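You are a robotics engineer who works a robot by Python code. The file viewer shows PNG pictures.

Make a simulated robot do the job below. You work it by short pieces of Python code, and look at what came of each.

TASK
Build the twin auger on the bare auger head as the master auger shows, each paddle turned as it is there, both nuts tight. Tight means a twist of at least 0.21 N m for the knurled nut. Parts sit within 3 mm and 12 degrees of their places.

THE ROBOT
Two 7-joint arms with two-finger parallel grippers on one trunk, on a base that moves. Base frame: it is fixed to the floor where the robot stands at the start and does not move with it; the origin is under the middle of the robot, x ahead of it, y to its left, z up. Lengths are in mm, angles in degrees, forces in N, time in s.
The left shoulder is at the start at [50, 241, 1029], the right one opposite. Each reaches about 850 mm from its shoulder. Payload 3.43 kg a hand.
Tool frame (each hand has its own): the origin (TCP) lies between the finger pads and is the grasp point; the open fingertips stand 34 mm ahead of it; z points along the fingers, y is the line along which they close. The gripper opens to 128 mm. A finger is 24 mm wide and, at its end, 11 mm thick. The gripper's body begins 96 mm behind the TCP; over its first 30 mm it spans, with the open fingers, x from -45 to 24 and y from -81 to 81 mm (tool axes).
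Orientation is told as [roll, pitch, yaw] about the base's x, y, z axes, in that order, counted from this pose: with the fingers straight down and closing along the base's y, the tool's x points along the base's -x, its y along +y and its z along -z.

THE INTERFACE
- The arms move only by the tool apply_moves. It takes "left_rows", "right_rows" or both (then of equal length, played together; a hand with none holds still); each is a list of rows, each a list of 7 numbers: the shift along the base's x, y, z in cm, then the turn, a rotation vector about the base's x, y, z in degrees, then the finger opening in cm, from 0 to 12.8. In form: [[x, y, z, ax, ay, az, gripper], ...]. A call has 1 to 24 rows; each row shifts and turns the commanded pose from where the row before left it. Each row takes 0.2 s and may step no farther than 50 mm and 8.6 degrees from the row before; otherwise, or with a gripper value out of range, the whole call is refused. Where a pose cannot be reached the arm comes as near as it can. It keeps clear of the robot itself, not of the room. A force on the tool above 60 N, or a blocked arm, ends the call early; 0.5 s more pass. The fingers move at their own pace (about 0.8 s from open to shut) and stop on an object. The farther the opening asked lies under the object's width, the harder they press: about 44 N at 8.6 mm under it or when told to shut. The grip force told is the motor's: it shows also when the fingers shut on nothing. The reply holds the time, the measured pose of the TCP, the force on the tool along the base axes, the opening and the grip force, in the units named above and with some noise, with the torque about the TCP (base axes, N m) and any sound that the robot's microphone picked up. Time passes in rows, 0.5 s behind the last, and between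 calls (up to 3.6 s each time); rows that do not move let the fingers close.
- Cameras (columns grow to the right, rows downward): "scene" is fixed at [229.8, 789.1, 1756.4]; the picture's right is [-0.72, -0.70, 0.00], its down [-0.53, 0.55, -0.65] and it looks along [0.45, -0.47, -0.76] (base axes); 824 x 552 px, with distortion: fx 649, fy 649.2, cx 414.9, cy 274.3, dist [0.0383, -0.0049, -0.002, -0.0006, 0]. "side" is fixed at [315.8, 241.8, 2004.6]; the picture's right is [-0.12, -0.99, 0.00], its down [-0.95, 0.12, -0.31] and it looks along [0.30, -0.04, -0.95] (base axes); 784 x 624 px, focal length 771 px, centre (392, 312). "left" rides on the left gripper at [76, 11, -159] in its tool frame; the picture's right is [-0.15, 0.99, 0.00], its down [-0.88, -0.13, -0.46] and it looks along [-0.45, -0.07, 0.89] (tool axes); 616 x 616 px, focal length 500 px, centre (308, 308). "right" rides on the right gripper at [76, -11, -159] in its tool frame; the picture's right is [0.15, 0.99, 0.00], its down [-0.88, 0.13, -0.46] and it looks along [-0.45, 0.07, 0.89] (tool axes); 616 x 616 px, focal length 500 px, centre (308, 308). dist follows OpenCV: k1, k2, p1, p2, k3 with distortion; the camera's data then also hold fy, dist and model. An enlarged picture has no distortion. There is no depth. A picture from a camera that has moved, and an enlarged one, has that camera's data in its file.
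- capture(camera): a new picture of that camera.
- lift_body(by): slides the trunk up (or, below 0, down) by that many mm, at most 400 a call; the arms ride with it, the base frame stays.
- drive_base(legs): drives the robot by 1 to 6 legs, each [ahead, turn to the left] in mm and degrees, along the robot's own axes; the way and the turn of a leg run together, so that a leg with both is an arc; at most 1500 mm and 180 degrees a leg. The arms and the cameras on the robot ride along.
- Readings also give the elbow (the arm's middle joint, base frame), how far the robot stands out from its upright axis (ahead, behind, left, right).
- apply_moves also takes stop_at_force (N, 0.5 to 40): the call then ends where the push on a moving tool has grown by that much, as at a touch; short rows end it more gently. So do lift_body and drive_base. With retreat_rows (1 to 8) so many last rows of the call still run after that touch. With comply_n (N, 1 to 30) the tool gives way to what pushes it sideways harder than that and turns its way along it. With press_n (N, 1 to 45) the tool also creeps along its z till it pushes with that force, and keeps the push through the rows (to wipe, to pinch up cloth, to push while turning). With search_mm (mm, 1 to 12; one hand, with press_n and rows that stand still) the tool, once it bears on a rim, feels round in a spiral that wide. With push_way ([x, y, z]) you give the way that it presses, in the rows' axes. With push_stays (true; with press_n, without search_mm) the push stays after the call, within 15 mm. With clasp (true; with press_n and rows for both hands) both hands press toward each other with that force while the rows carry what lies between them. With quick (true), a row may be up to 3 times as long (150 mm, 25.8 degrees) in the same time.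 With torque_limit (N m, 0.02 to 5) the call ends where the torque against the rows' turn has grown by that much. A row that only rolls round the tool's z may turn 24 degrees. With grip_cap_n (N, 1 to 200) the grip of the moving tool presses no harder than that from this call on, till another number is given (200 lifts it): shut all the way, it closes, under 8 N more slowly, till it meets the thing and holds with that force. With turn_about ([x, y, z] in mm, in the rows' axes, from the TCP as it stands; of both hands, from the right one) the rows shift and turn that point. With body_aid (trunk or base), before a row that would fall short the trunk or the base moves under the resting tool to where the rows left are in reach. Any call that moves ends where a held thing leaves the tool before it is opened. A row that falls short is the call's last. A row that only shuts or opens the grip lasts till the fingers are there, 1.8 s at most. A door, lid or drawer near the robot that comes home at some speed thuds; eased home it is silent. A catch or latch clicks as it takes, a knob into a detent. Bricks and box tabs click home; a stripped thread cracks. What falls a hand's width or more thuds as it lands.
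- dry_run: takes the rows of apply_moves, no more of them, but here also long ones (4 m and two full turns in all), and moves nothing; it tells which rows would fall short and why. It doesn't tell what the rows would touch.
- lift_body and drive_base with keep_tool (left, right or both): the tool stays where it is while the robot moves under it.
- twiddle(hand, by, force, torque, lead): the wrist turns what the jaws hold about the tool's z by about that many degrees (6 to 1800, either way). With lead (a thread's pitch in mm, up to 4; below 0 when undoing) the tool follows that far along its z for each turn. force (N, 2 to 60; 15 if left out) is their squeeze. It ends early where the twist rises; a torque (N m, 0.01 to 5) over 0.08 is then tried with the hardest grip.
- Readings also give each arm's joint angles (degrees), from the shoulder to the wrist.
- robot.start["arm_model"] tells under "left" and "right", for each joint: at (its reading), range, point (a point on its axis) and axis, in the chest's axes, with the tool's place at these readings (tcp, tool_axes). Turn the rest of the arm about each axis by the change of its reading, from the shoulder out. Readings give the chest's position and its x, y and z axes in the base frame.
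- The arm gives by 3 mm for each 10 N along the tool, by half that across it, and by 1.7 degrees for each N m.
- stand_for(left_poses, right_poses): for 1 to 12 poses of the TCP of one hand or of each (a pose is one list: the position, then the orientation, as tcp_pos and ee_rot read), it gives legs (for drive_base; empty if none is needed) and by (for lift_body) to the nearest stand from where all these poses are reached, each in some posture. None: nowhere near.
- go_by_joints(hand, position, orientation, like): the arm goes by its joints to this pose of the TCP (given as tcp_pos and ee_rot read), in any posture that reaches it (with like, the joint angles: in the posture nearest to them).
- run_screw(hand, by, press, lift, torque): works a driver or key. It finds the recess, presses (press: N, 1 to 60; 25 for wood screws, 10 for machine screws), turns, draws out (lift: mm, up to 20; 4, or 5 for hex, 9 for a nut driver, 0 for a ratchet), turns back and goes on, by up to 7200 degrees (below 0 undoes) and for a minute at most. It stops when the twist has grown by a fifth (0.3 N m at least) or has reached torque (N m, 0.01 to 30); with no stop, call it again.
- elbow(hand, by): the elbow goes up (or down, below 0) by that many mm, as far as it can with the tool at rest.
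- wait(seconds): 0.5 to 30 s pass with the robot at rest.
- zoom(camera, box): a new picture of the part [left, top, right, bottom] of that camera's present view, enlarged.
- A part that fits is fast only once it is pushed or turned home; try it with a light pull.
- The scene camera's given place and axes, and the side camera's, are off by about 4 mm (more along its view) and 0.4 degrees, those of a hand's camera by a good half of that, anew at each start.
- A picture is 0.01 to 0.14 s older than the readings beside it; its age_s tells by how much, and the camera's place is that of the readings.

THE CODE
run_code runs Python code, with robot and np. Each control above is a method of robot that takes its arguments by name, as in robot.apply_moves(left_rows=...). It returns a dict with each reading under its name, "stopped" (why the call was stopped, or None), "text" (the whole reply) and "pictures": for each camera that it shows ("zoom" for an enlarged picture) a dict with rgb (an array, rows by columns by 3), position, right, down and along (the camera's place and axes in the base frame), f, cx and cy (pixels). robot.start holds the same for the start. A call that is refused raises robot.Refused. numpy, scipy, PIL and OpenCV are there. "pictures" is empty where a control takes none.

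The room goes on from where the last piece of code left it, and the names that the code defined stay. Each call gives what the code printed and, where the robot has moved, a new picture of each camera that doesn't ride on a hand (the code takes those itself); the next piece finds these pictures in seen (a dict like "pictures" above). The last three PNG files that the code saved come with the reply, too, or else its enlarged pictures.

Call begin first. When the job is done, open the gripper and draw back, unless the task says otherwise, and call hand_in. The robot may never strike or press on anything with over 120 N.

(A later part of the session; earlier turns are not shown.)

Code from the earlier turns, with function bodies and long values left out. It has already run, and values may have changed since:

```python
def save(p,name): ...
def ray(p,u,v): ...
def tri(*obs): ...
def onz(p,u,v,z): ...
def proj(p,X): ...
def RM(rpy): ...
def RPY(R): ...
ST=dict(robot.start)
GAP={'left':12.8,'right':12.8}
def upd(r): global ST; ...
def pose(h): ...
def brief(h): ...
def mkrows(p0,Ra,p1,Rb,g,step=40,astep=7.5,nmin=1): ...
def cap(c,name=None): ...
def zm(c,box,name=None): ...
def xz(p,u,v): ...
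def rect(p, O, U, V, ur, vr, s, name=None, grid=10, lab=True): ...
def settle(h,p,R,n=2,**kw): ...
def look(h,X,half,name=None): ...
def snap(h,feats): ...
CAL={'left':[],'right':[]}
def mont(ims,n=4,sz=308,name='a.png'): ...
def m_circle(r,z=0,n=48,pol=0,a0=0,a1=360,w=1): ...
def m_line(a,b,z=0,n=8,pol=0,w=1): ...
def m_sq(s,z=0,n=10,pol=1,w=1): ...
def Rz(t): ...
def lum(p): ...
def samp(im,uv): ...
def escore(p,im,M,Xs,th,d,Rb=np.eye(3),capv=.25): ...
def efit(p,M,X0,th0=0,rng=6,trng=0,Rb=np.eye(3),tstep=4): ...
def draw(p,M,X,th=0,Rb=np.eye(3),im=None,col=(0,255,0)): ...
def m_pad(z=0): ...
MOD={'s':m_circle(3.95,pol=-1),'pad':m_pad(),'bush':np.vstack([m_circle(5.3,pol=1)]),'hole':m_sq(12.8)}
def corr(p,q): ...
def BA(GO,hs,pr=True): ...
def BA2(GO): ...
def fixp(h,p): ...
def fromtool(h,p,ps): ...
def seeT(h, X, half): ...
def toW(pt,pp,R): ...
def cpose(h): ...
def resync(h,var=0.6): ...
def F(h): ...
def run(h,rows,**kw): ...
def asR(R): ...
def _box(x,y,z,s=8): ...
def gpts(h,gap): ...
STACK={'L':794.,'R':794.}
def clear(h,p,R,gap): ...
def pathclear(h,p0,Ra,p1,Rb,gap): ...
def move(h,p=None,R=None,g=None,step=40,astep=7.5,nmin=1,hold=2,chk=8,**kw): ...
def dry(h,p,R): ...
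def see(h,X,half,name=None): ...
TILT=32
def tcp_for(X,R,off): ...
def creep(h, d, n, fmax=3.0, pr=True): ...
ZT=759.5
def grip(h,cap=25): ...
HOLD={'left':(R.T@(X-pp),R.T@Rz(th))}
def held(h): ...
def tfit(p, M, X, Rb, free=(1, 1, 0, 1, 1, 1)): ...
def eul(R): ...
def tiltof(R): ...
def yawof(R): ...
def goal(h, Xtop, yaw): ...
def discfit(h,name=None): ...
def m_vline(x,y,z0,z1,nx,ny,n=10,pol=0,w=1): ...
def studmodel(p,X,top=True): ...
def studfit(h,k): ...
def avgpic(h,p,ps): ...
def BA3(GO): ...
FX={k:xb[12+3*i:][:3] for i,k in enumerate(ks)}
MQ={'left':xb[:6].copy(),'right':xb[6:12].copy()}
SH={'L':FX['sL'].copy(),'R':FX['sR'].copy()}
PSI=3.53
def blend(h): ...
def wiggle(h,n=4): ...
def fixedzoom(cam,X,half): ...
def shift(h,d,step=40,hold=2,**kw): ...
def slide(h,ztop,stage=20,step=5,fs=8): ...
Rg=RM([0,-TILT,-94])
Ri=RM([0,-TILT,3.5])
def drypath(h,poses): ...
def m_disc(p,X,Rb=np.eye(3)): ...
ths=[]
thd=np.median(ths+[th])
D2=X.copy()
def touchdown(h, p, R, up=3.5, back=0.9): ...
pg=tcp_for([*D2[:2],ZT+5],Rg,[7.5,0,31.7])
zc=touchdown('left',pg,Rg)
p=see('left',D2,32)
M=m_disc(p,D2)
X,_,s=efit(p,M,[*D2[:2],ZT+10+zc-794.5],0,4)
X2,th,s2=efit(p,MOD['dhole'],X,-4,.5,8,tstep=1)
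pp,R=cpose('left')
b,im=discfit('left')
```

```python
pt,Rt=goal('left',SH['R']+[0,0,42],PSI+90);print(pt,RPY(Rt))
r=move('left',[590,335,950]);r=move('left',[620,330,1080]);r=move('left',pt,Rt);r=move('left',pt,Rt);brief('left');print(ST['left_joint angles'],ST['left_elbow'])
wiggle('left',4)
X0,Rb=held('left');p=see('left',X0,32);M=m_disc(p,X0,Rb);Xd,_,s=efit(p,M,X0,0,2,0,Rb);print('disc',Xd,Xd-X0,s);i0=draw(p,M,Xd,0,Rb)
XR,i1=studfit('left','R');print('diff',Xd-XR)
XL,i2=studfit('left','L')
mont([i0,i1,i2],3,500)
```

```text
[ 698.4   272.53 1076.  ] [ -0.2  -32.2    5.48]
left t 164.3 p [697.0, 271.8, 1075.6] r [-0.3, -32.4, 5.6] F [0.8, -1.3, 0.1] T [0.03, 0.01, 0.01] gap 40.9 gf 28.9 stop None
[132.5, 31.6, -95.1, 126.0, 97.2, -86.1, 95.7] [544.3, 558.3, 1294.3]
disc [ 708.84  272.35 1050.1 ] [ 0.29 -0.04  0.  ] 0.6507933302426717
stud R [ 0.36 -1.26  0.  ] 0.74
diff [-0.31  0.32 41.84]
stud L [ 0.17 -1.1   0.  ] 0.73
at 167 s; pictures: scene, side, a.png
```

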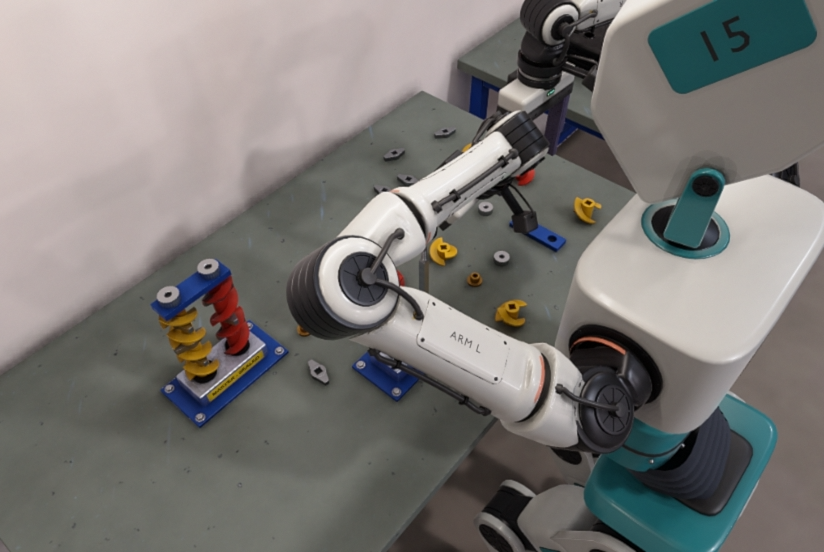

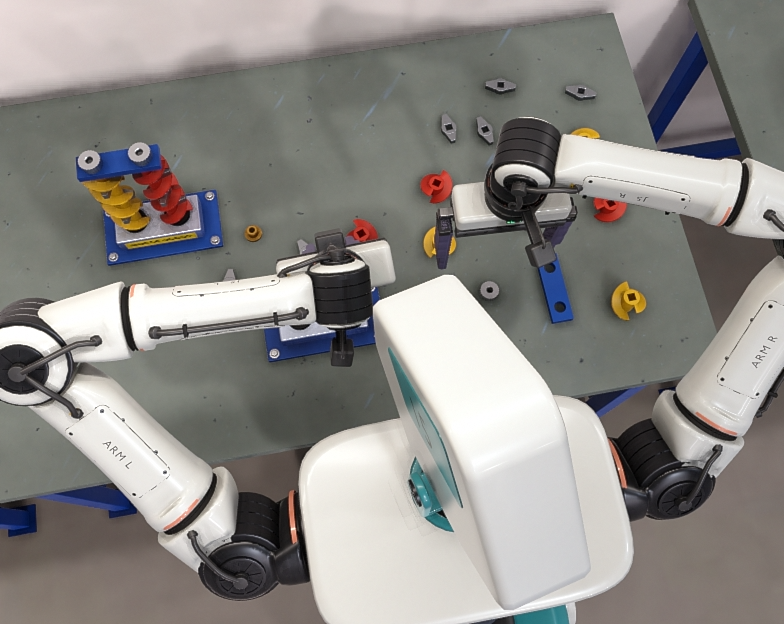

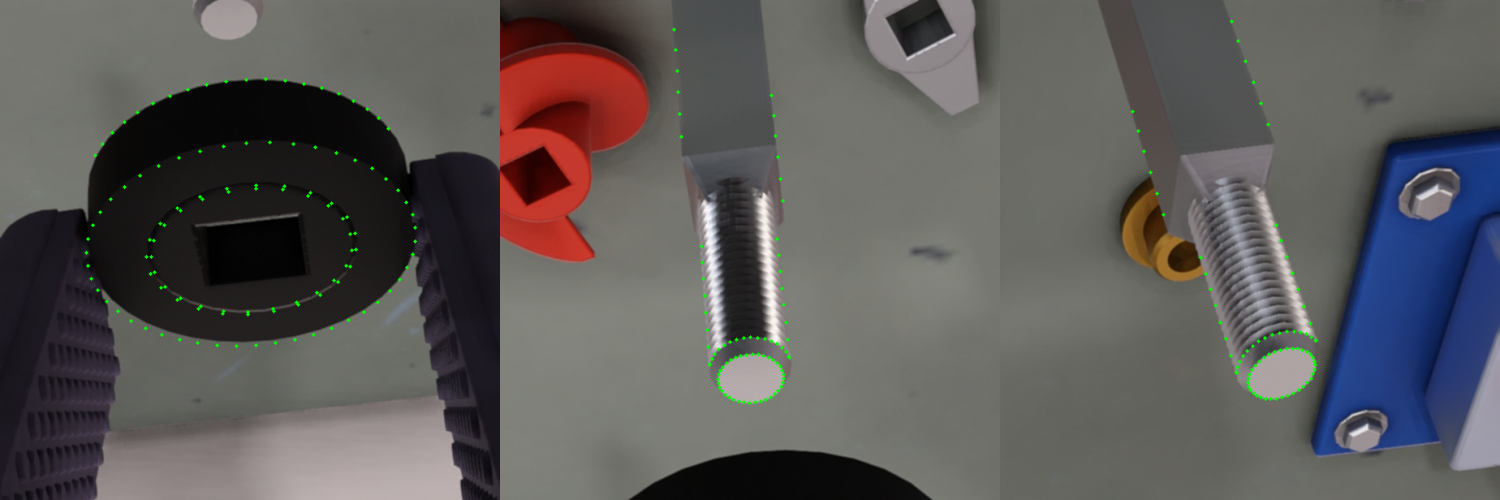

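```python
def thread_on(h,k,height,depth=42,fs=5,stages=(4,5,18,4,4,7)):
    # the held part's underside starts 3 mm over the stud
    shift(h,[0,0,SH[k][2]+height+3-held(h)[0][2]],step=8,stop_at_force=fs)
    for dz in stages:
        if ST['stopped']:return False
        f=F(h);lat=np.where(np.abs(f[:2])>1.6,f[:2]*0.12,0)
        r=shift(h,[*lat,-dz],step=2 if dz<10 else 4,stop_at_force=fs);print('below tip',round(SH[k][2]-held(h)[0][2]+height,1),F(h),ST[h+'_wrist_torque'])
        if r['stopped'] or np.linalg.norm(F(h))>6:return False
    return True
r=shift('left',[0.6,-0.3,0]);ok=thread_on('left','R',10)
if ok: ok=slide('left',816,stage=25)
print(ST['left_elbow'],ST['left_joint angles'])
if ok: o=creep('left',[0,0,-1.5],8,3,False);print(held('left')[0],o[-1])
p=see('left',held('left')[0],45);mont([cap('left')['rgb'],p['rgb']],2,616)
```

```text
below tip 0.9 [-0.6  0.6  1.5] [0.02, -0.02, -0.03]
below tip 6.3 [ 0.4 -0.4 -0.4] [0.02, 0.03, -0.01]
below tip 24.3 [ 0.6  0.  -0.1] [-0.04, 0.02, 0.0]
below tip 28.3 [-0.2 -0.4  0. ] [0.04, -0.01, -0.01]
below tip 32.2 [-1.   0.3 -0.3] [0.01, -0.01, 0.01]
STOPPED: stopped in row 6 (left hand): the force on the tool changed by as much as was asked; the commanded pose now lies on the row's line, as far along as the tool got
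below tip 40.4 [-0.3  0.5 -0.5] [-0.01, 0.05, 0.01]
[565.7, 553.0, 1270.2] [126.1, 30.2, -101.5, 132.4, 86.3, -81.7, 104.0]
at 178 s; pictures: scene, side, a.png
```

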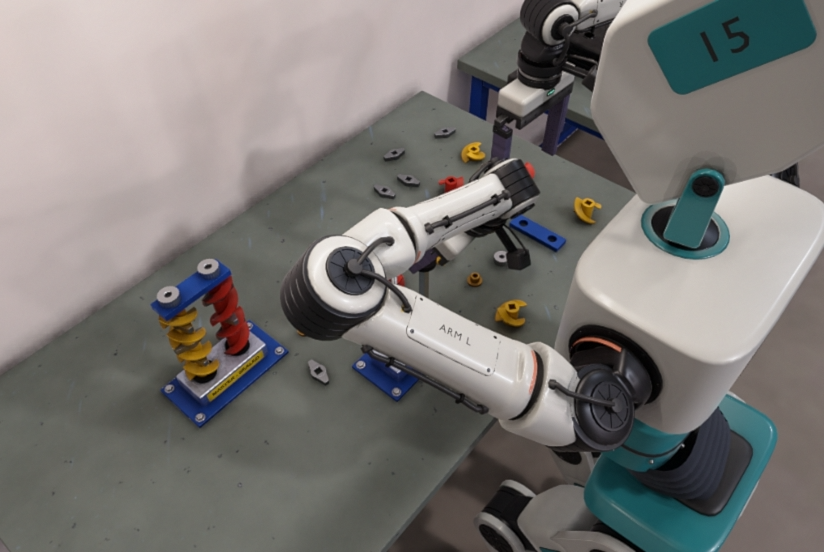

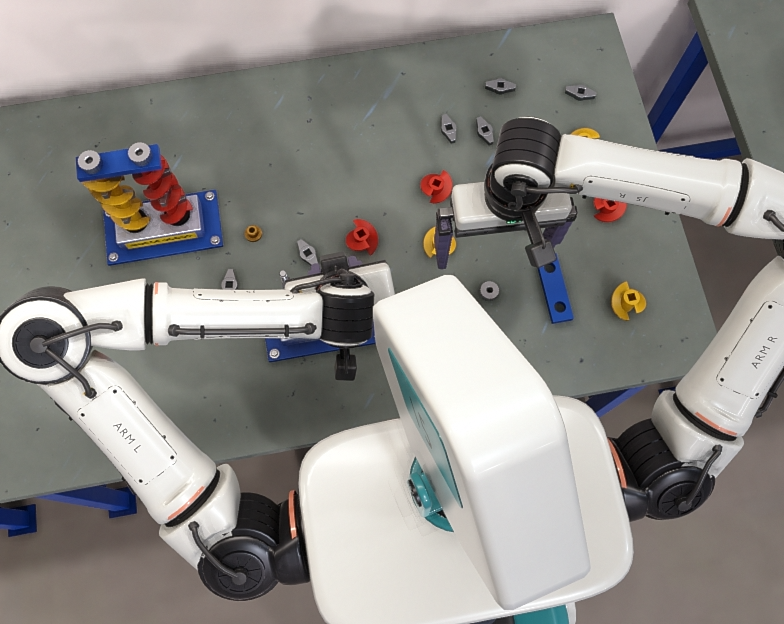

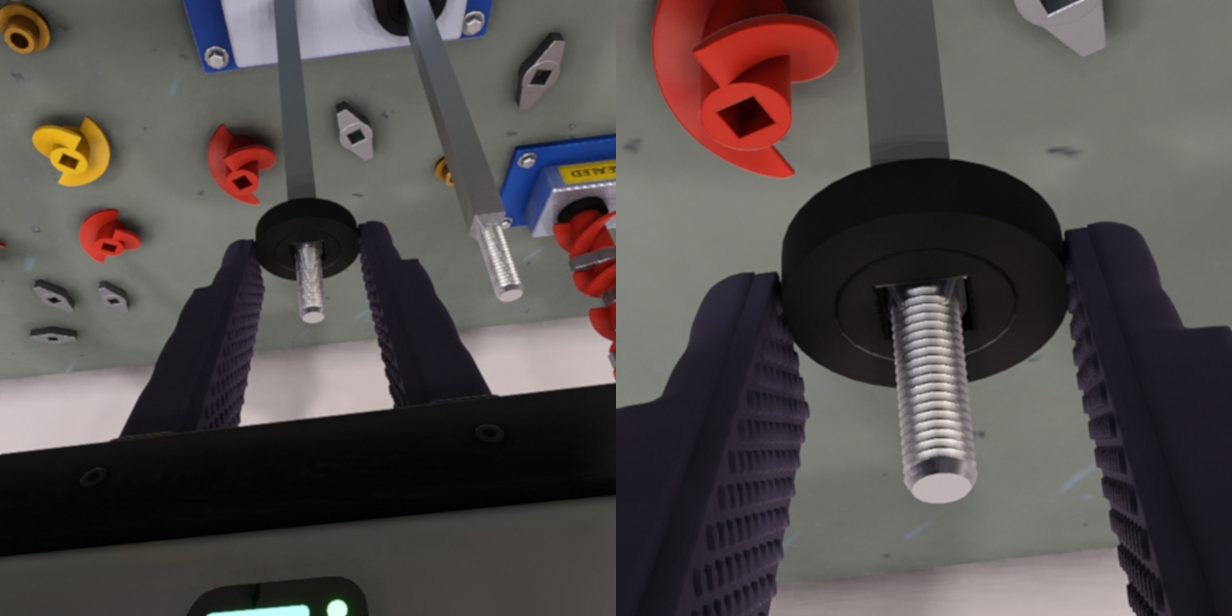

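```python
ok=slide('left',816,stage=20,step=4)
print(ST['left_elbow'],ST['left_joint angles'])
if ok: o=creep('left',[0,0,-1.5],8,3,False);print(held('left')[0],o[-1])
p=see('left',held('left')[0],45);mont([cap('left')['rgb'],p['rgb']],2,616)
```

```text
top z 958.0 [-0.3  0.2 -0.3] [-0.01, -0.04, 0.0] {'fing': (11.5, 'shaftR'), 'body': (76.4, 'shaftR')}
top z 938.5 [-2.1 -1.1  0.6] [-0.02, 0.05, 0.01] {'fing': (11.8, 'shaftR'), 'body': (59.7, 'shaftR')}
top z 918.4 [ 0.1 -0.2 -0.1] [-0.01, -0.01, 0.01] {'fing': (12.3, 'shaftR'), 'body': (42.9, 'shaftR')}
top z 898.6 [-0.6  0.  -0.8] [0.01, 0.01, -0.01] {'fing': (12.0, 'shaftR'), 'body': (26.4, 'shaftR')}
top z 878.6 [ 0.7 -0.6 -0.1] [-0.03, 0.01, 0.01] {'fing': (12.3, 'shaftR'), 'body': (16.4, 'shaftR')}
top z 858.6 [-3.  -1.1  0.8] [-0.04, 0.03, -0.02] {'fing': (12.4, 'shaftR'), 'body': (16.2, 'shaftR')}
top z 838.7 [0.1 0.4 0. ] [-0.02, -0.02, -0.01] {'fing': (12.4, 'shaftR'), 'body': (16.2, 'shaftR')}
top z 818.9 [0.7 0.2 0.4] [0.01, 0.01, -0.03] {'fing': (12.2, 'box'), 'body': (16.7, 'shaftR')}
top z 816.0 [ 0.  -0.1 -0.3] [-0.03, 0.0, 0.0] {'fing': (9.5, 'box'), 'body': (16.6, 'shaftR')}
[625.9, 522.4, 1180.7] [106.3, 22.8, -119.8, 134.3, 54.0, -77.5, 121.7]
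[708.43 273.18 808.76] (array([698.03, 272.44, 834.51]), array([0.3, 0.5, 5.6]))
at 196 s; pictures: scene, side, a.png
```

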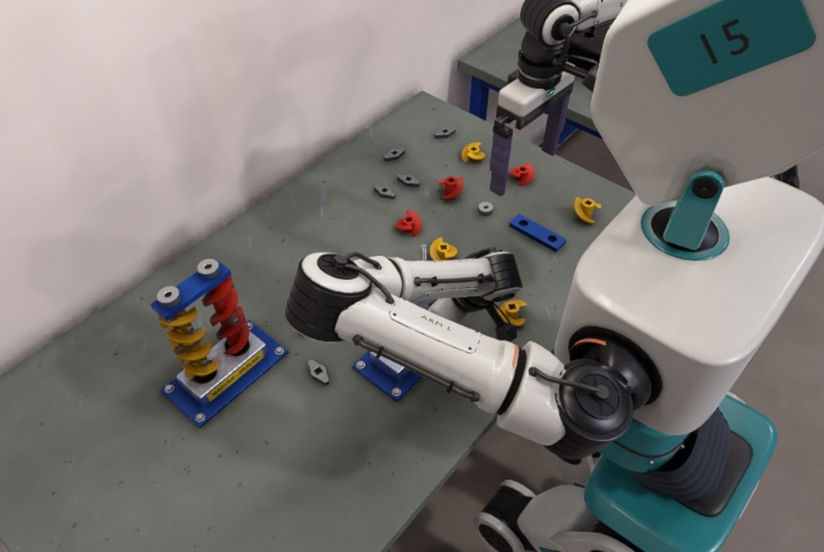

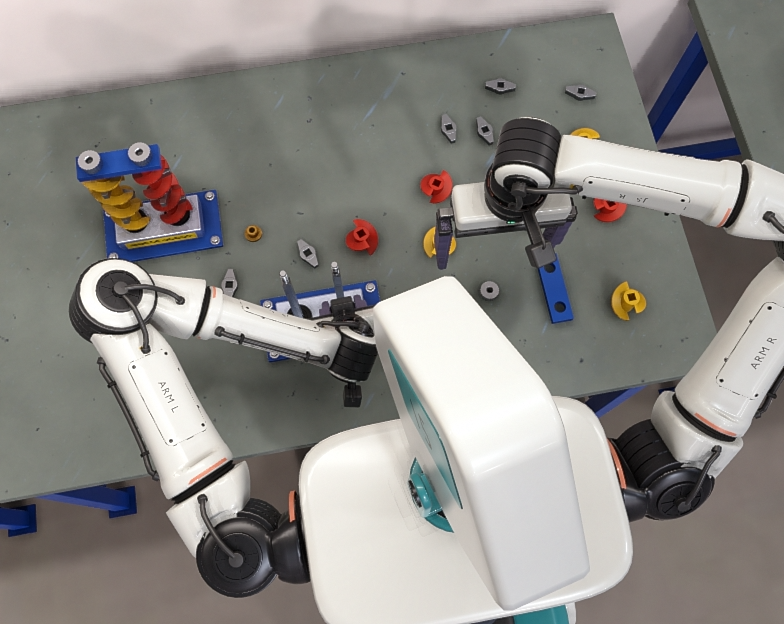

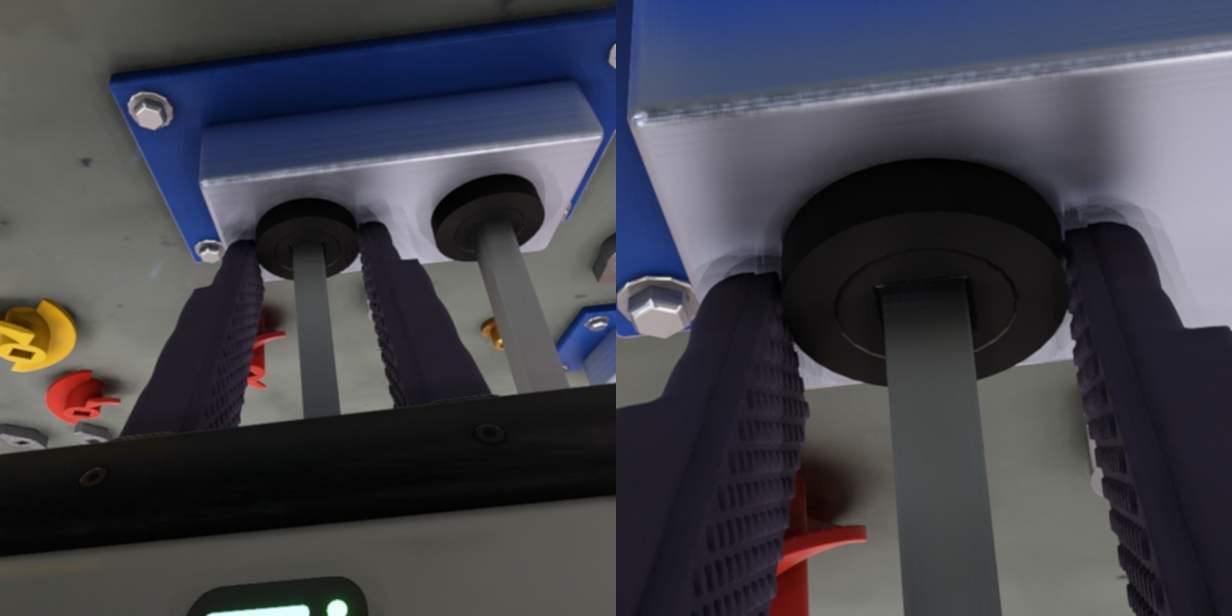

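```python
r=shift('left',[0,0,2]);r=move('left',g=5.4,hold=3,chk=None);brief('left');STACK['R']=809.
r=shift('left',[-8,0,40],step=15);r=move('left',[670,280,1070],step=25)
def m_flight(L,hand,p=None,X=None,Rb=np.eye(3),rimw=1.0):
    # hand=+1 yellow (falls counter-clockwise), -1 red ; origin top centre, ends along x
    Ls=[m_sq(12.8,0,10,1,2.0)]
    for e in(0,180):
        ph=np.linspace(4,176,22);a=np.radians(e+hand*ph);N=np.c_[np.cos(a),np.sin(a),0*a]
        Ls.append(np.c_[N*28+np.outer(-(L-3.5)*ph/180,[0,0,1]),N,np.zeros(22),np.full(22,rimw)])
        d=Rz(e)[:2,0];Ls.append(m_line(d*14,d*28,0,8,0,1.5))
    return np.vstack(Ls)
FL={}
ims=[]
for k,L,hand in(('y2',42,1),('r1',42,-1),('y1',26,1)):
    for i,c in enumerate(CAL['right']):
        if k in c['z'] and i>=4:
            q=corr(avgpic('right',c['z'][k],c['pose']),MQ['right']);M=m_flight(L,hand);X,th,s=efit(q,M,[*FX[k][:2],ZT+L],0,3,90);print(k,X,th,s);ims.append(draw(q,M,X,th));FL[k]=(X,th)
mont(ims,3,500)
```

```text
left t 198.0 p [698.5, 272.3, 836.5] r [-0.3, -32.2, 5.4] F [-0.4, -0.1, 0.1] T [0.01, 0.03, 0.0] gap 53.6 gf 0.0 stop None
y2 [616.47 130.77 801.5 ] 50.66365823909102 0.8589306307140409
y2 [617.36 130.04 801.5 ] 50.69634449836096 0.863107889772977
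r1 [841.46 229.15 801.5 ] 24.094226748875165 0.774152673530816
r1 [842.02 228.21 801.5 ] 24.12414956452227 0.7776231212780792
y1 [820.64  95.76 785.5 ] -40.701477119506016 0.8800099211615352
y1 [821.33  94.98 785.5 ] -40.91207576610319 0.8899090824929438
at 201 s; pictures: scene, side, a.png
```

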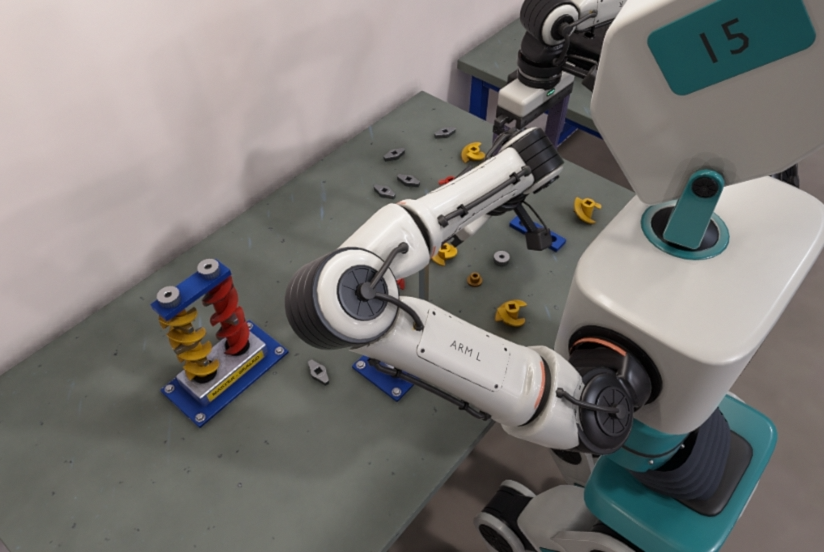

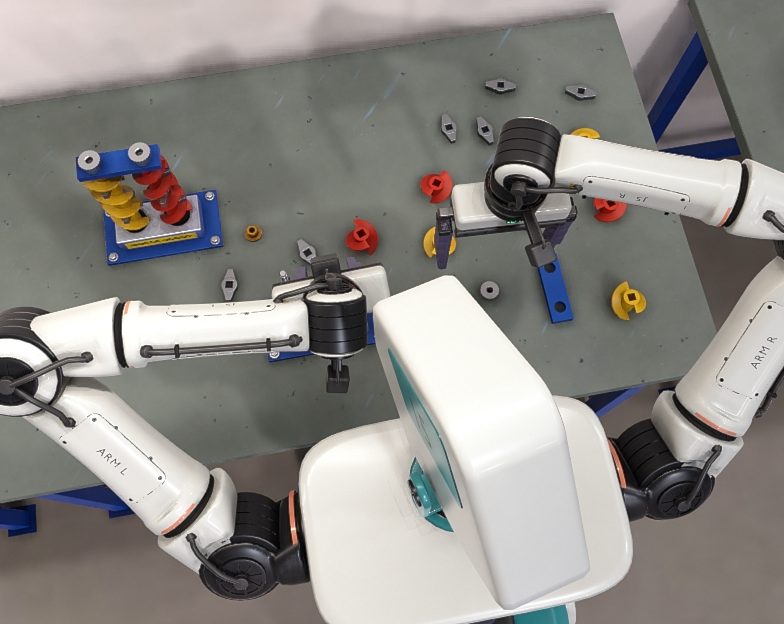

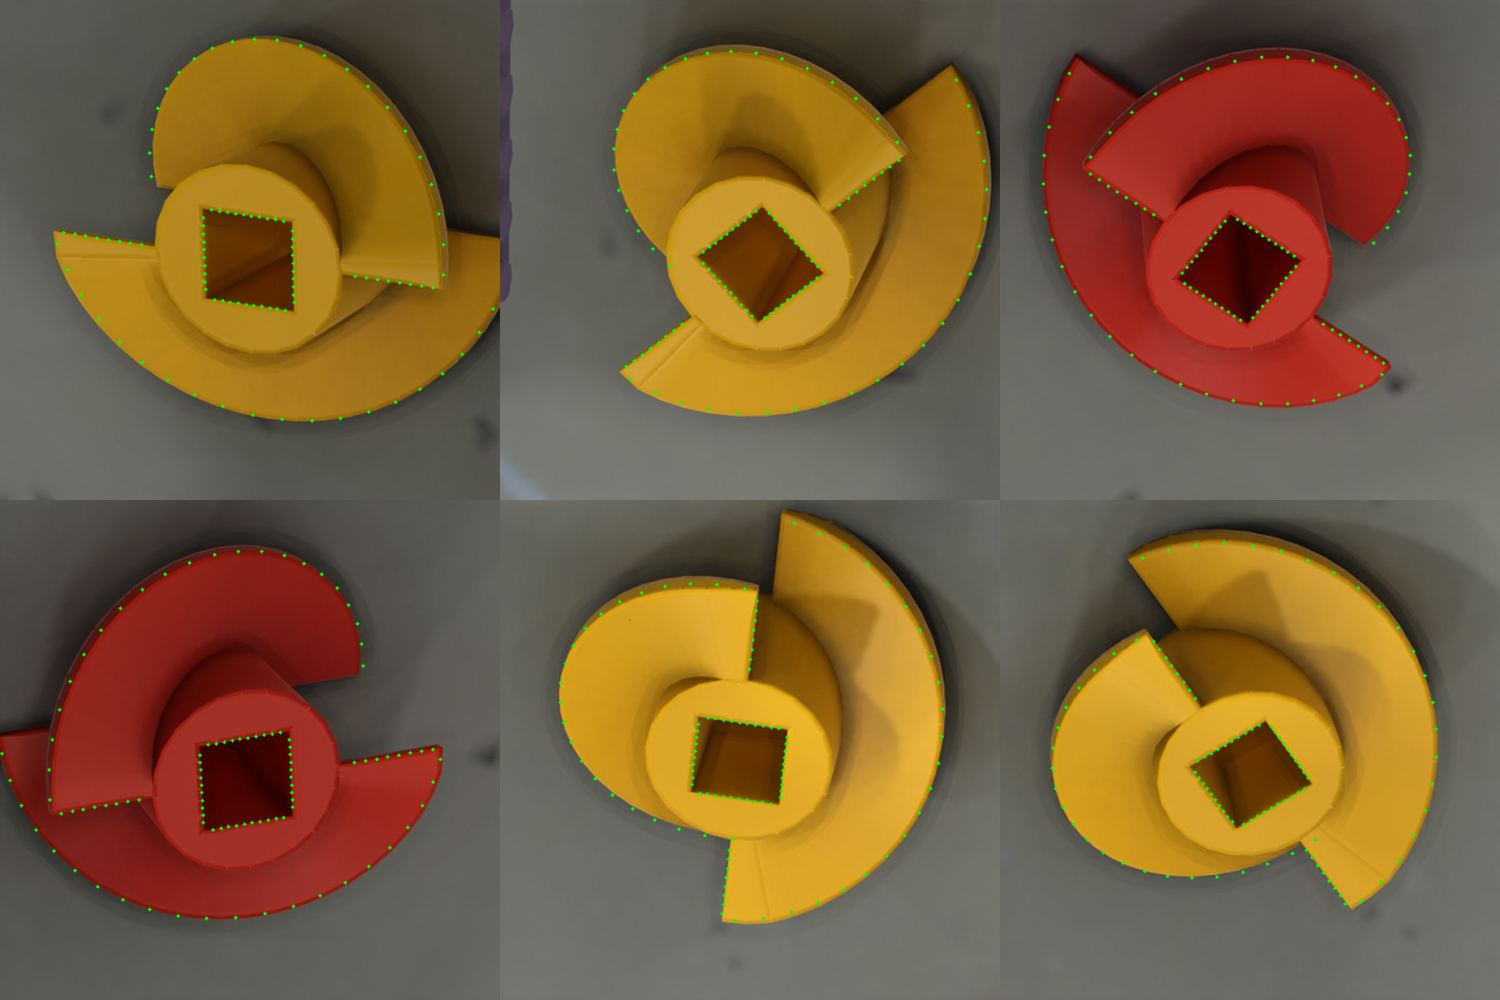

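```python
def m_flight(L,hand,rimw=1.0):
    Ls=[m_sq(12.8,0,10,1,2.0)]
    for e in(0,180):
        ph=np.linspace(4,176,22);a=np.radians(e+hand*ph);N=np.c_[np.cos(a),np.sin(a),0*a]
        Ls.append(np.c_[N*27.9+np.outer(np.minimum(0,1.6-L*ph/180),[0,0,1]),N,np.zeros(22),np.full(22,rimw)])
        d=Rz(e)[:2,0];Ls.append(m_line(d*14,d*28,0,8,0,1.5))
    return np.vstack(Ls)
r=move('right',[740,-170,1020],[0,0,0]);brief('right')
def corner_tcp(X,R,fwd,zc):
    # TCP so that the fingers' low corner is at height zc and the part's axis is fwd ahead of it
    f=R[:,2].copy();f[2]=0;f/=np.linalg.norm(f);c=np.array([X[0],X[1],zc])-f*fwd;return c-R@[12,0,34]
Y2=np.array([616.9,130.4,ZT+42]);Rg=RM([0,-TILT,-86]);pg=corner_tcp(Y2,Rg,3.5,ZT+2);print(pg,clear('left',pg,Rg,80))
path=[([610,250,1075],[0,-TILT,-45]),([600,170,1060],Rg),(pg+[-5,0,60],Rg),(pg,Rg)]
print(drypath('left',path))
p0,Ra=cpose('left')
for p,R in path:
    print(pathclear('left',p0,Ra,np.array(p,float),asR(R),80));p0,Ra=np.array(p,float),asR(R)
```

```text
right t 203.3 p [742.2, -170.6, 1018.7] r [0.0, -0.1, 0.1] F [0.6, 0.1, -0.6] T [0.01, 0.0, -0.02] gap 128.3 gf 0.1 stop None
[616.11 141.71 796.69] {'fing': (2.0, 'table'), 'body': (17.1, 'shaftR')}
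every row is in reach
{'fing': (38.6, 'shaftL'), 'body': (157.5, 'shaftL')}
{'fing': (56.2, 'shaftR'), 'body': (125.2, 'shaftR')}
{'fing': (62.0, 'table'), 'body': (20.8, 'shaftR')}
{'fing': (2.0, 'table'), 'body': (17.1, 'shaftR')}
at 203 s; pictures: scene, side
```

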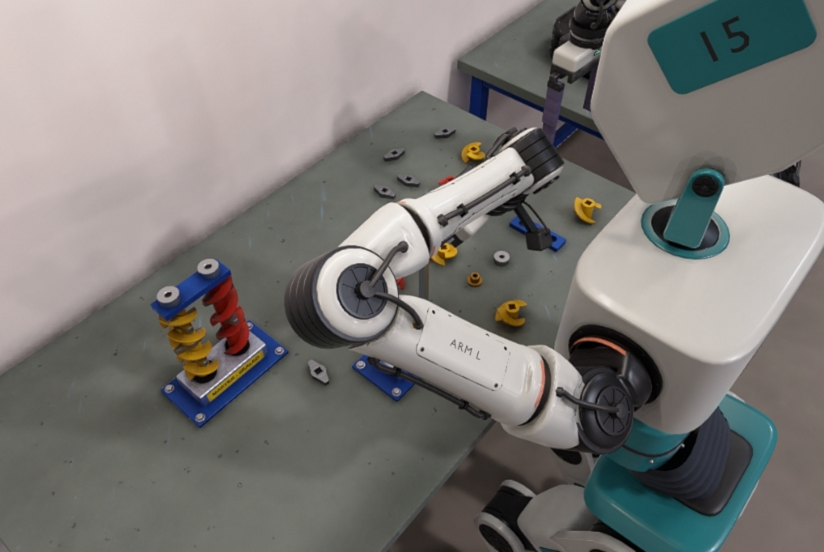

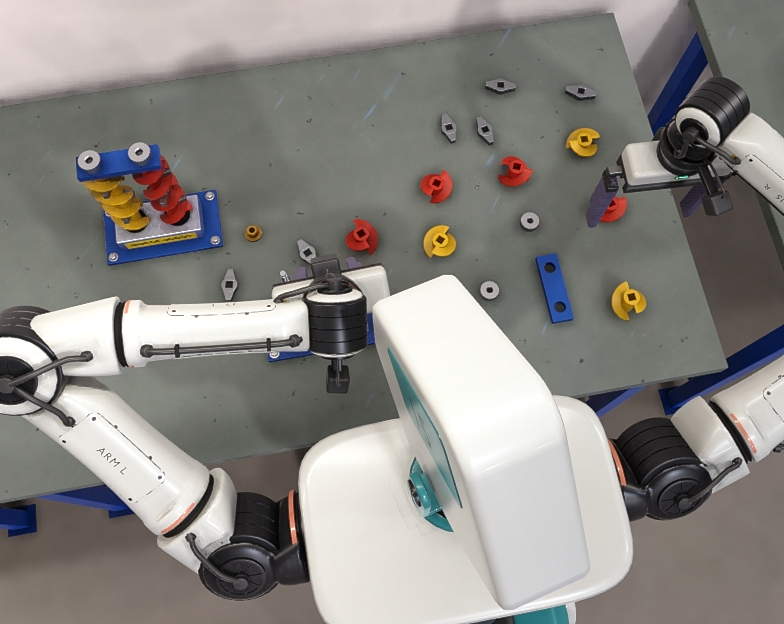

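```python
GAP['left']=8.2
for p,R in path[:3]:
    r=move('left',p,R,step=30)
brief('left');print(ST['left_elbow'],ST['left_joint angles'])
M=m_flight(42,1);p=see('left',Y2-[0,0,18],42);X,th,s=efit(p,M,Y2,50.7,4,4,tstep=2);print(X,th,s)
mont([cap('left')['rgb'],draw(p,M,X,th)],2,616)
```

```text
left t 209.0 p [611.1, 140.9, 856.1] r [-0.2, -31.9, -85.9] F [0.0, -1.2, 0.1] T [-0.01, 0.0, -0.01] gap 81.9 gf 0.1 stop None
[613.3, 563.0, 1100.9] [89.2, 31.4, -100.7, 130.0, 75.6, -50.6, 12.7]
[616.42 130.24 801.5 ] 50.69684870590193 0.7707684925120524
at 209 s; pictures: scene, side, a.png
```

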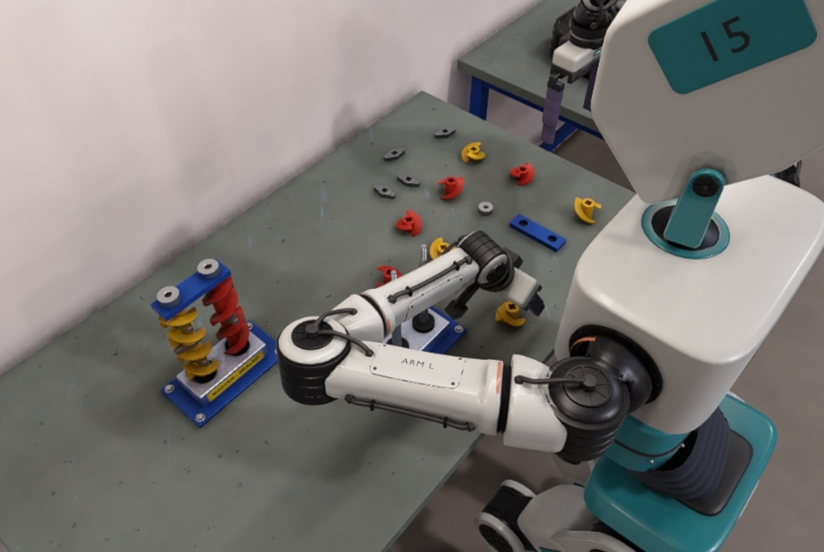

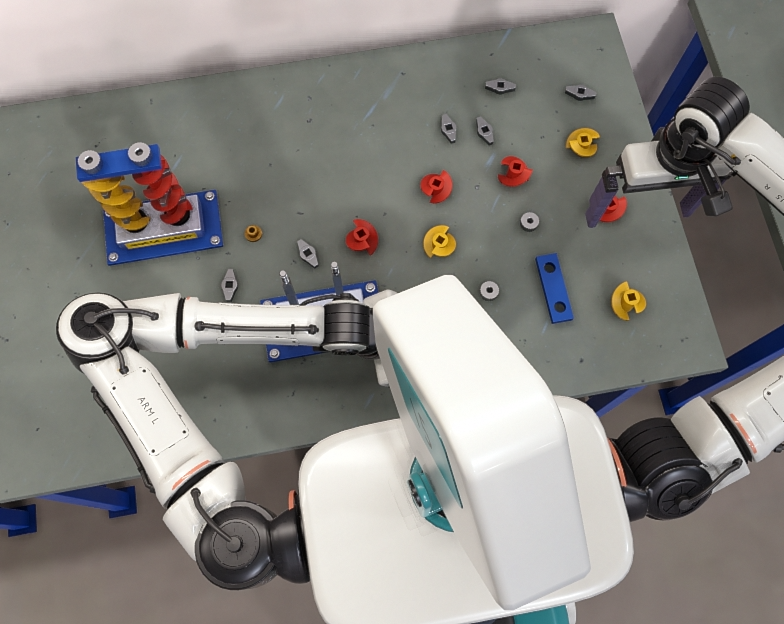

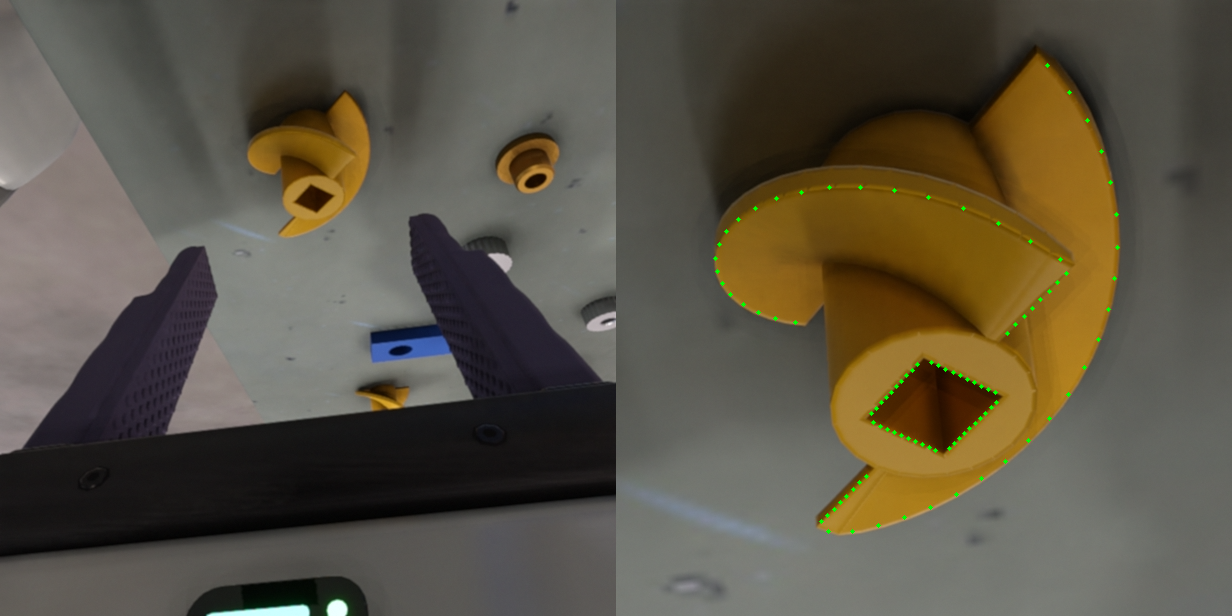

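```python
Y2=X.copy();pg=corner_tcp(Y2,Rg,3.5,ZT+2.5)
r=move('left',pg+[0,0,25],Rg,step=15,stop_at_force=6);r=move('left',pg,Rg,step=6,chk=None,stop_at_force=5);brief('left')
p=see('left',Y2-[0,0,18],42);X,th,s=efit(p,M,Y2,50.7,3,2,tstep=1);print(X,th,s)
r=grip('left',20)
p=see('left',Y2-[0,0,18],42);X,th,s=efit(p,M,Y2,50.7,3,10,tstep=2);X2,R2,s2=tfit(p,M,X,Rz(th));print(X,th,s,X2,tiltof(R2),yawof(R2),s2);i0=draw(p,M,X2,0,R2)
pp,R=cpose('left');HOLD['left']=(R.T@(X-pp),R.T@Rz(th));print(HOLD['left'][0])
def inhand(h,M,L,half=42,upd_=False,free=(1,1,0,1,1,1)):
    X0,Rb=held(h);p=see(h,X0-Rb[:,2]*L*0.4,half);X,th,s=efit(p,M,X0,0,3,4,Rb,tstep=2);X2,R2,s2=tfit(p,M,X,Rb@Rz(th),free)
    print('in hand: d',X-X0,'dth',round(th,2),round(s,2),'| free d',X2-X0,'tilt',tiltof(R2),'yaw',round(yawof(R2),2),round(s2,2))
    if upd_:
        pp,R=cpose(h);HOLD[h]=(R.T@(X2-pp),R.T@R2) if upd_==2 else (R.T@(X-pp),R.T@Rb@Rz(th))
    return draw(p,M,X2,0,R2)
r=shift('left',[0,0,30],step=10);i1=inhand('left',M,42);brief('left');mont([i0,i1],2,616)
```

```text
left t 212.7 p [615.7, 142.3, 795.6] r [0.1, -32.2, -86.2] F [0.0, 0.5, -0.2] T [0.02, -0.01, 0.03] gap 81.9 gf 0.0 stop None
[616.24 129.4  801.5 ] 50.49821294248538 0.7691641869530091
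left t 215.2 p [615.8, 142.4, 795.6] r [0.2, -32.2, -86.2] F [0.8, -0.5, -0.1] T [-0.01, -0.04, 0.01] gap 53.5 gf 21.6 stop None
[616.42 129.9  801.5 ] 50.46274929320778 0.7774455837589002 [616.45 129.96 801.5 ] [ 0.29 -0.44] 50.418859993681316 0.5138457404727113
[-12.75  -0.06   2.23]
in hand: d [ 0.   -0.01  0.  ] dth -0.08 0.77 | free d [ 0.01  0.01 -0.  ] tilt [ 0.48 -0.4 ] yaw 50.35 0.52
left t 216.3 p [614.3, 141.7, 827.8] r [0.2, -32.2, -86.1] F [0.4, -0.5, -0.4] T [0.02, -0.03, -0.03] gap 53.5 gf 21.6 stop None
at 216 s; pictures: scene, side, a.png
```

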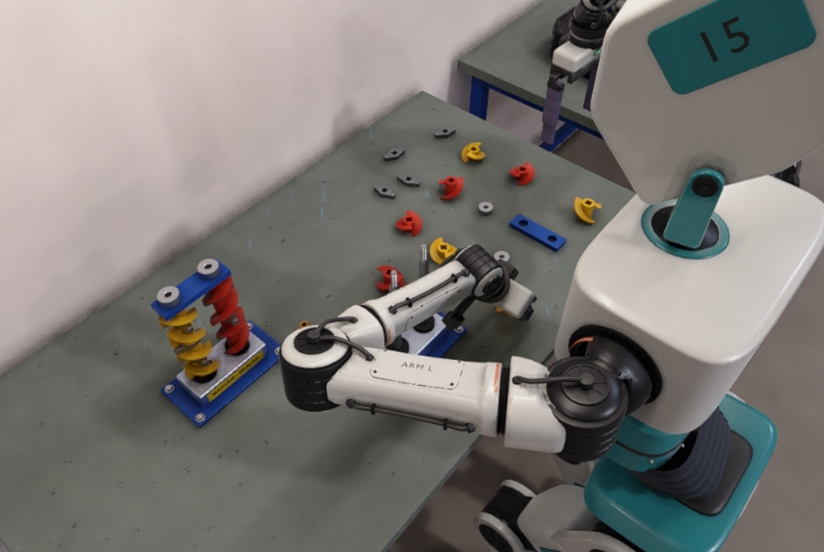

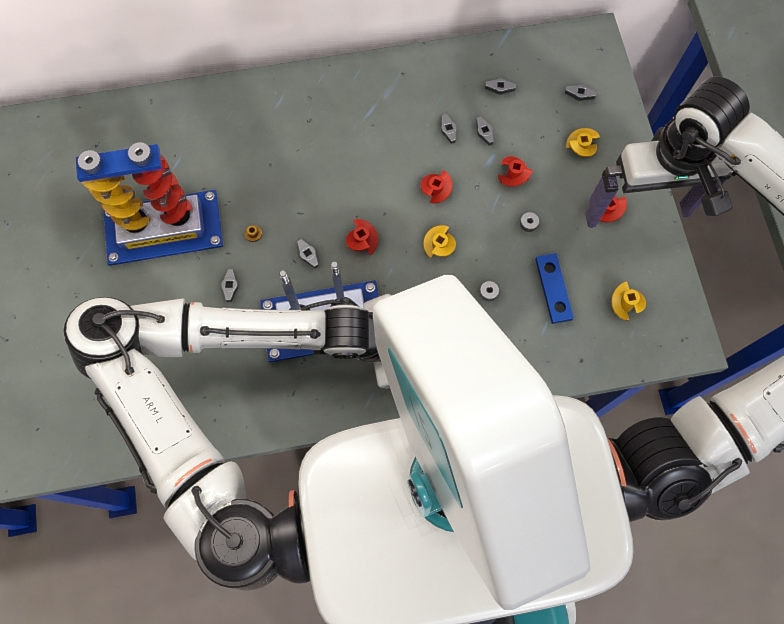

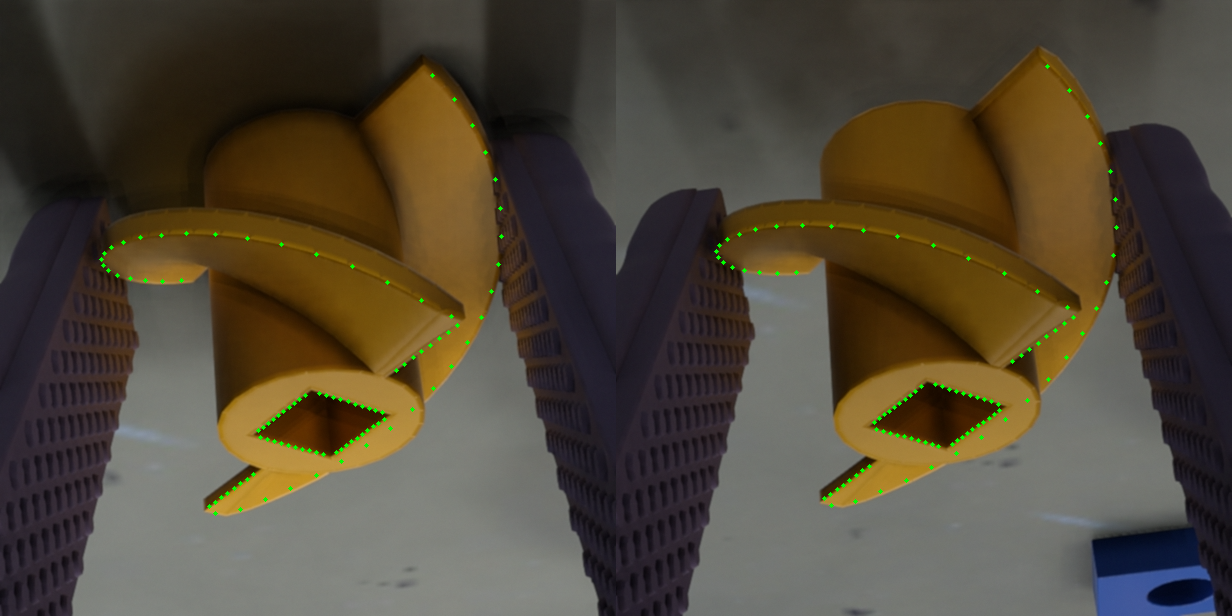

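```python
pt,Rt=goal('left',SH['L']+[0,0,42+32],PSI+90);print(pt,RPY(Rt))
r=move('left',[605,150,1080],step=30);r=move('left',pt,Rt,step=30);r=move('left',pt,Rt);brief('left');print(ST['left_joint angles'],ST['left_elbow'])
wiggle('left',4)
i0=inhand('left',M,42);XL,i1=studfit('left','L');XR,i2=studfit('left','R');print('diff',held('left')[0]-XL)
mont([i0,i1,i2],3,500)
```

```text
[ 695.65  353.5  1077.36] [  0.18 -32.19 -43.12]
left t 222.5 p [695.8, 354.1, 1077.3] r [0.3, -32.4, -43.2] F [-0.1, -1.0, -0.5] T [0.01, 0.0, 0.0] gap 53.5 gf 21.7 stop None
[114.5, 65.5, -79.9, 126.9, 107.4, -78.4, 20.1] [464.8, 682.3, 1170.9]
in hand: d [-0.04  0.16 -0.  ] dth -0.33 0.79 | free d [-0.05  0.12 -0.  ] tilt [ 0.53 -0.54] yaw 93.91 0.55
stud L [-0.18 -0.05  0.  ] 0.62
stud R [2.51 3.56 0.  ] 0.33
diff [-0.07 -0.67 73.25]
at 225 s; pictures: scene, side, a.png
```

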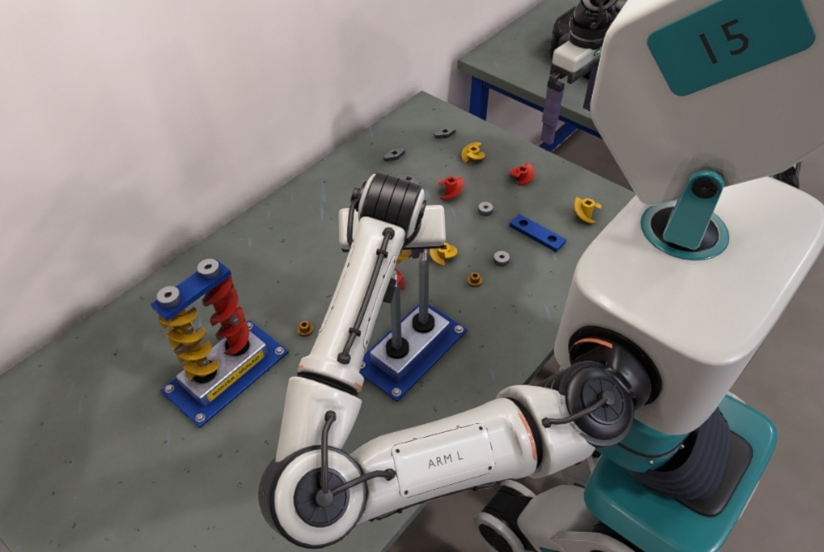

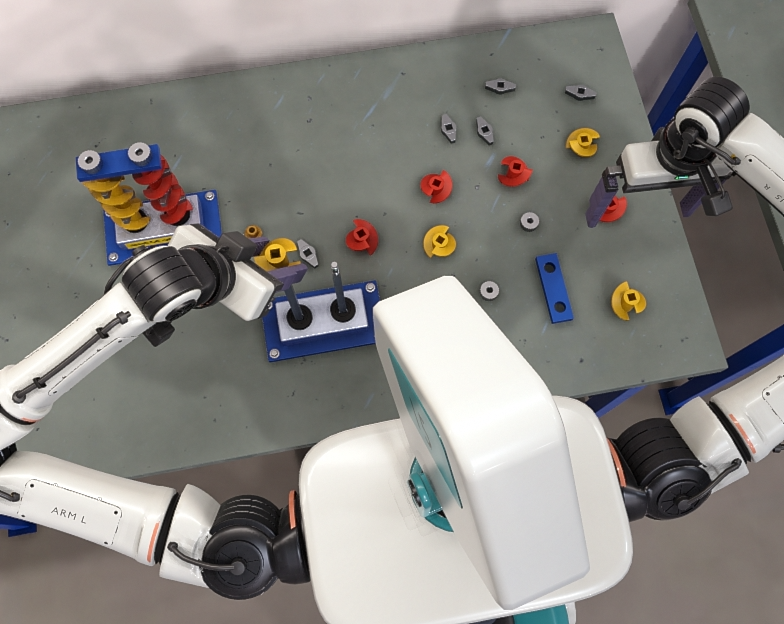

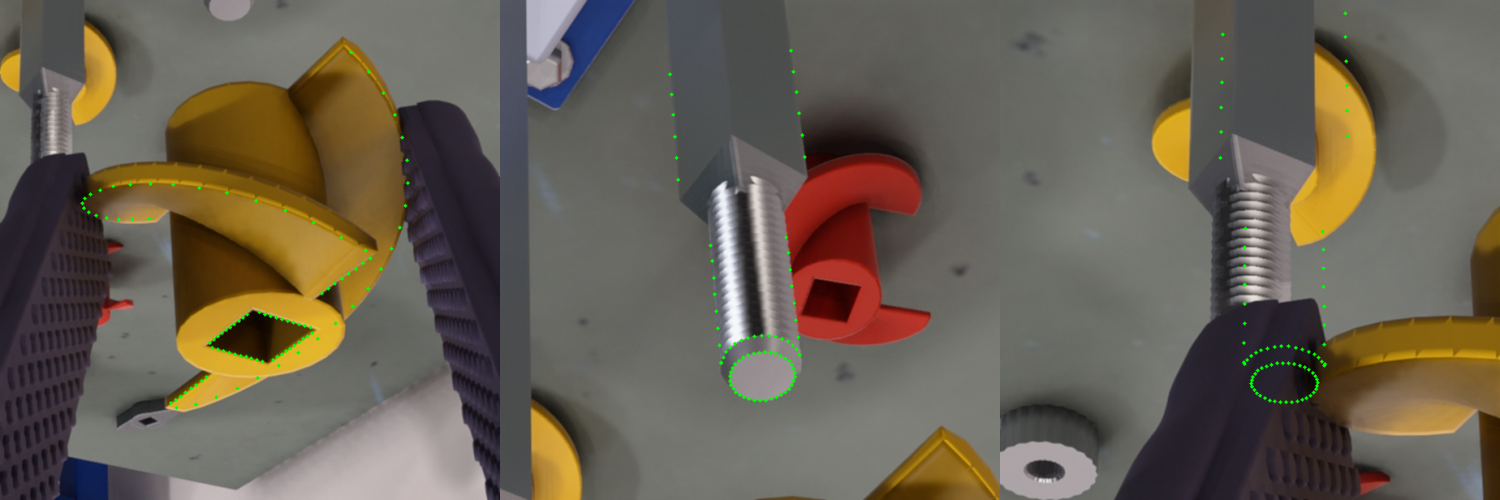

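```python
r=shift('left',[0.3,0.35,0]);ok=thread_on('left','L',42,fs=6)
if ok: ok=slide('left',809+42+7,stage=20,step=4)
print(ST['left_elbow'],ST['left_joint angles'])
if ok: o=creep('left',[0,0,-1.5],9,3,False);print(held('left')[0],o[-1])
p=see('left',held('left')[0]-[0,0,20],55);mont([cap('left')['rgb'],p['rgb']],2,616)
```

```text
below tip 1.1 [ 0.5 -0.4 -0.5] [0.03, 0.0, -0.01]
below tip 6.1 [ 0.2 -0.5 -0.7] [0.0, 0.01, -0.02]
below tip 24.1 [ 0.2  0.3 -0.7] [-0.02, -0.06, 0.02]
below tip 28.1 [-0.3 -0.4 -0.6] [0.02, -0.01, 0.02]
below tip 32.3 [-0.8  0.1  0. ] [0.02, -0.01, -0.01]
below tip 39.2 [-0.3  0.2 -0.1] [0.0, 0.02, 0.02]
top z 991.1 [ 0.4 -0.9  0.3] [-0.03, 0.01, -0.02] {'fing': (18.4, 'shaftL'), 'body': (79.4, 'shaftL')}
top z 971.1 [-1.  -2.   0.7] [-0.02, 0.02, -0.01] {'fing': (18.4, 'shaftL'), 'body': (62.3, 'shaftL')}
top z 951.1 [-0.1 -0.5 -0.3] [-0.03, -0.02, -0.01] {'fing': (18.5, 'shaftL'), 'body': (45.4, 'shaftL')}
top z 931.2 [ 0.1 -0.1 -0.3] [-0.01, 0.0, 0.0] {'fing': (18.3, 'shaftL'), 'body': (28.4, 'shaftL')}
top z 911.4 [-0.5  1.1  0.3] [0.02, 0.0, 0.03] {'fing': (18.5, 'shaftL'), 'body': (16.7, 'shaftL')}
top z 891.2 [ 0.4  0.8 -0.1] [0.0, 0.05, 0.04] {'fing': (18.3, 'shaftL'), 'body': (16.7, 'shaftL')}
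top z 871.3 [ 0.1  0.8 -0.8] [0.0, 0.02, -0.02] {'fing': (18.1, 'shaftL'), 'body': (17.0, 'shaftL')}
top z 858.1 [-0.4 -0.4  0.1] [0.02, -0.01, 0.01] {'fing': (8.8, 'stackL'), 'body': (16.8, 'shaftL')}
[455.1, 693.0, 1098.7] [87.5, 70.6, -100.3, 136.5, 66.3, -52.1, 26.0]
[704.77 344.4  850.19] (array([696.09, 352.62, 845.24]), array([-1.1,  1.1,  4.8]))
at 252 s; pictures: scene, side, a.png
```

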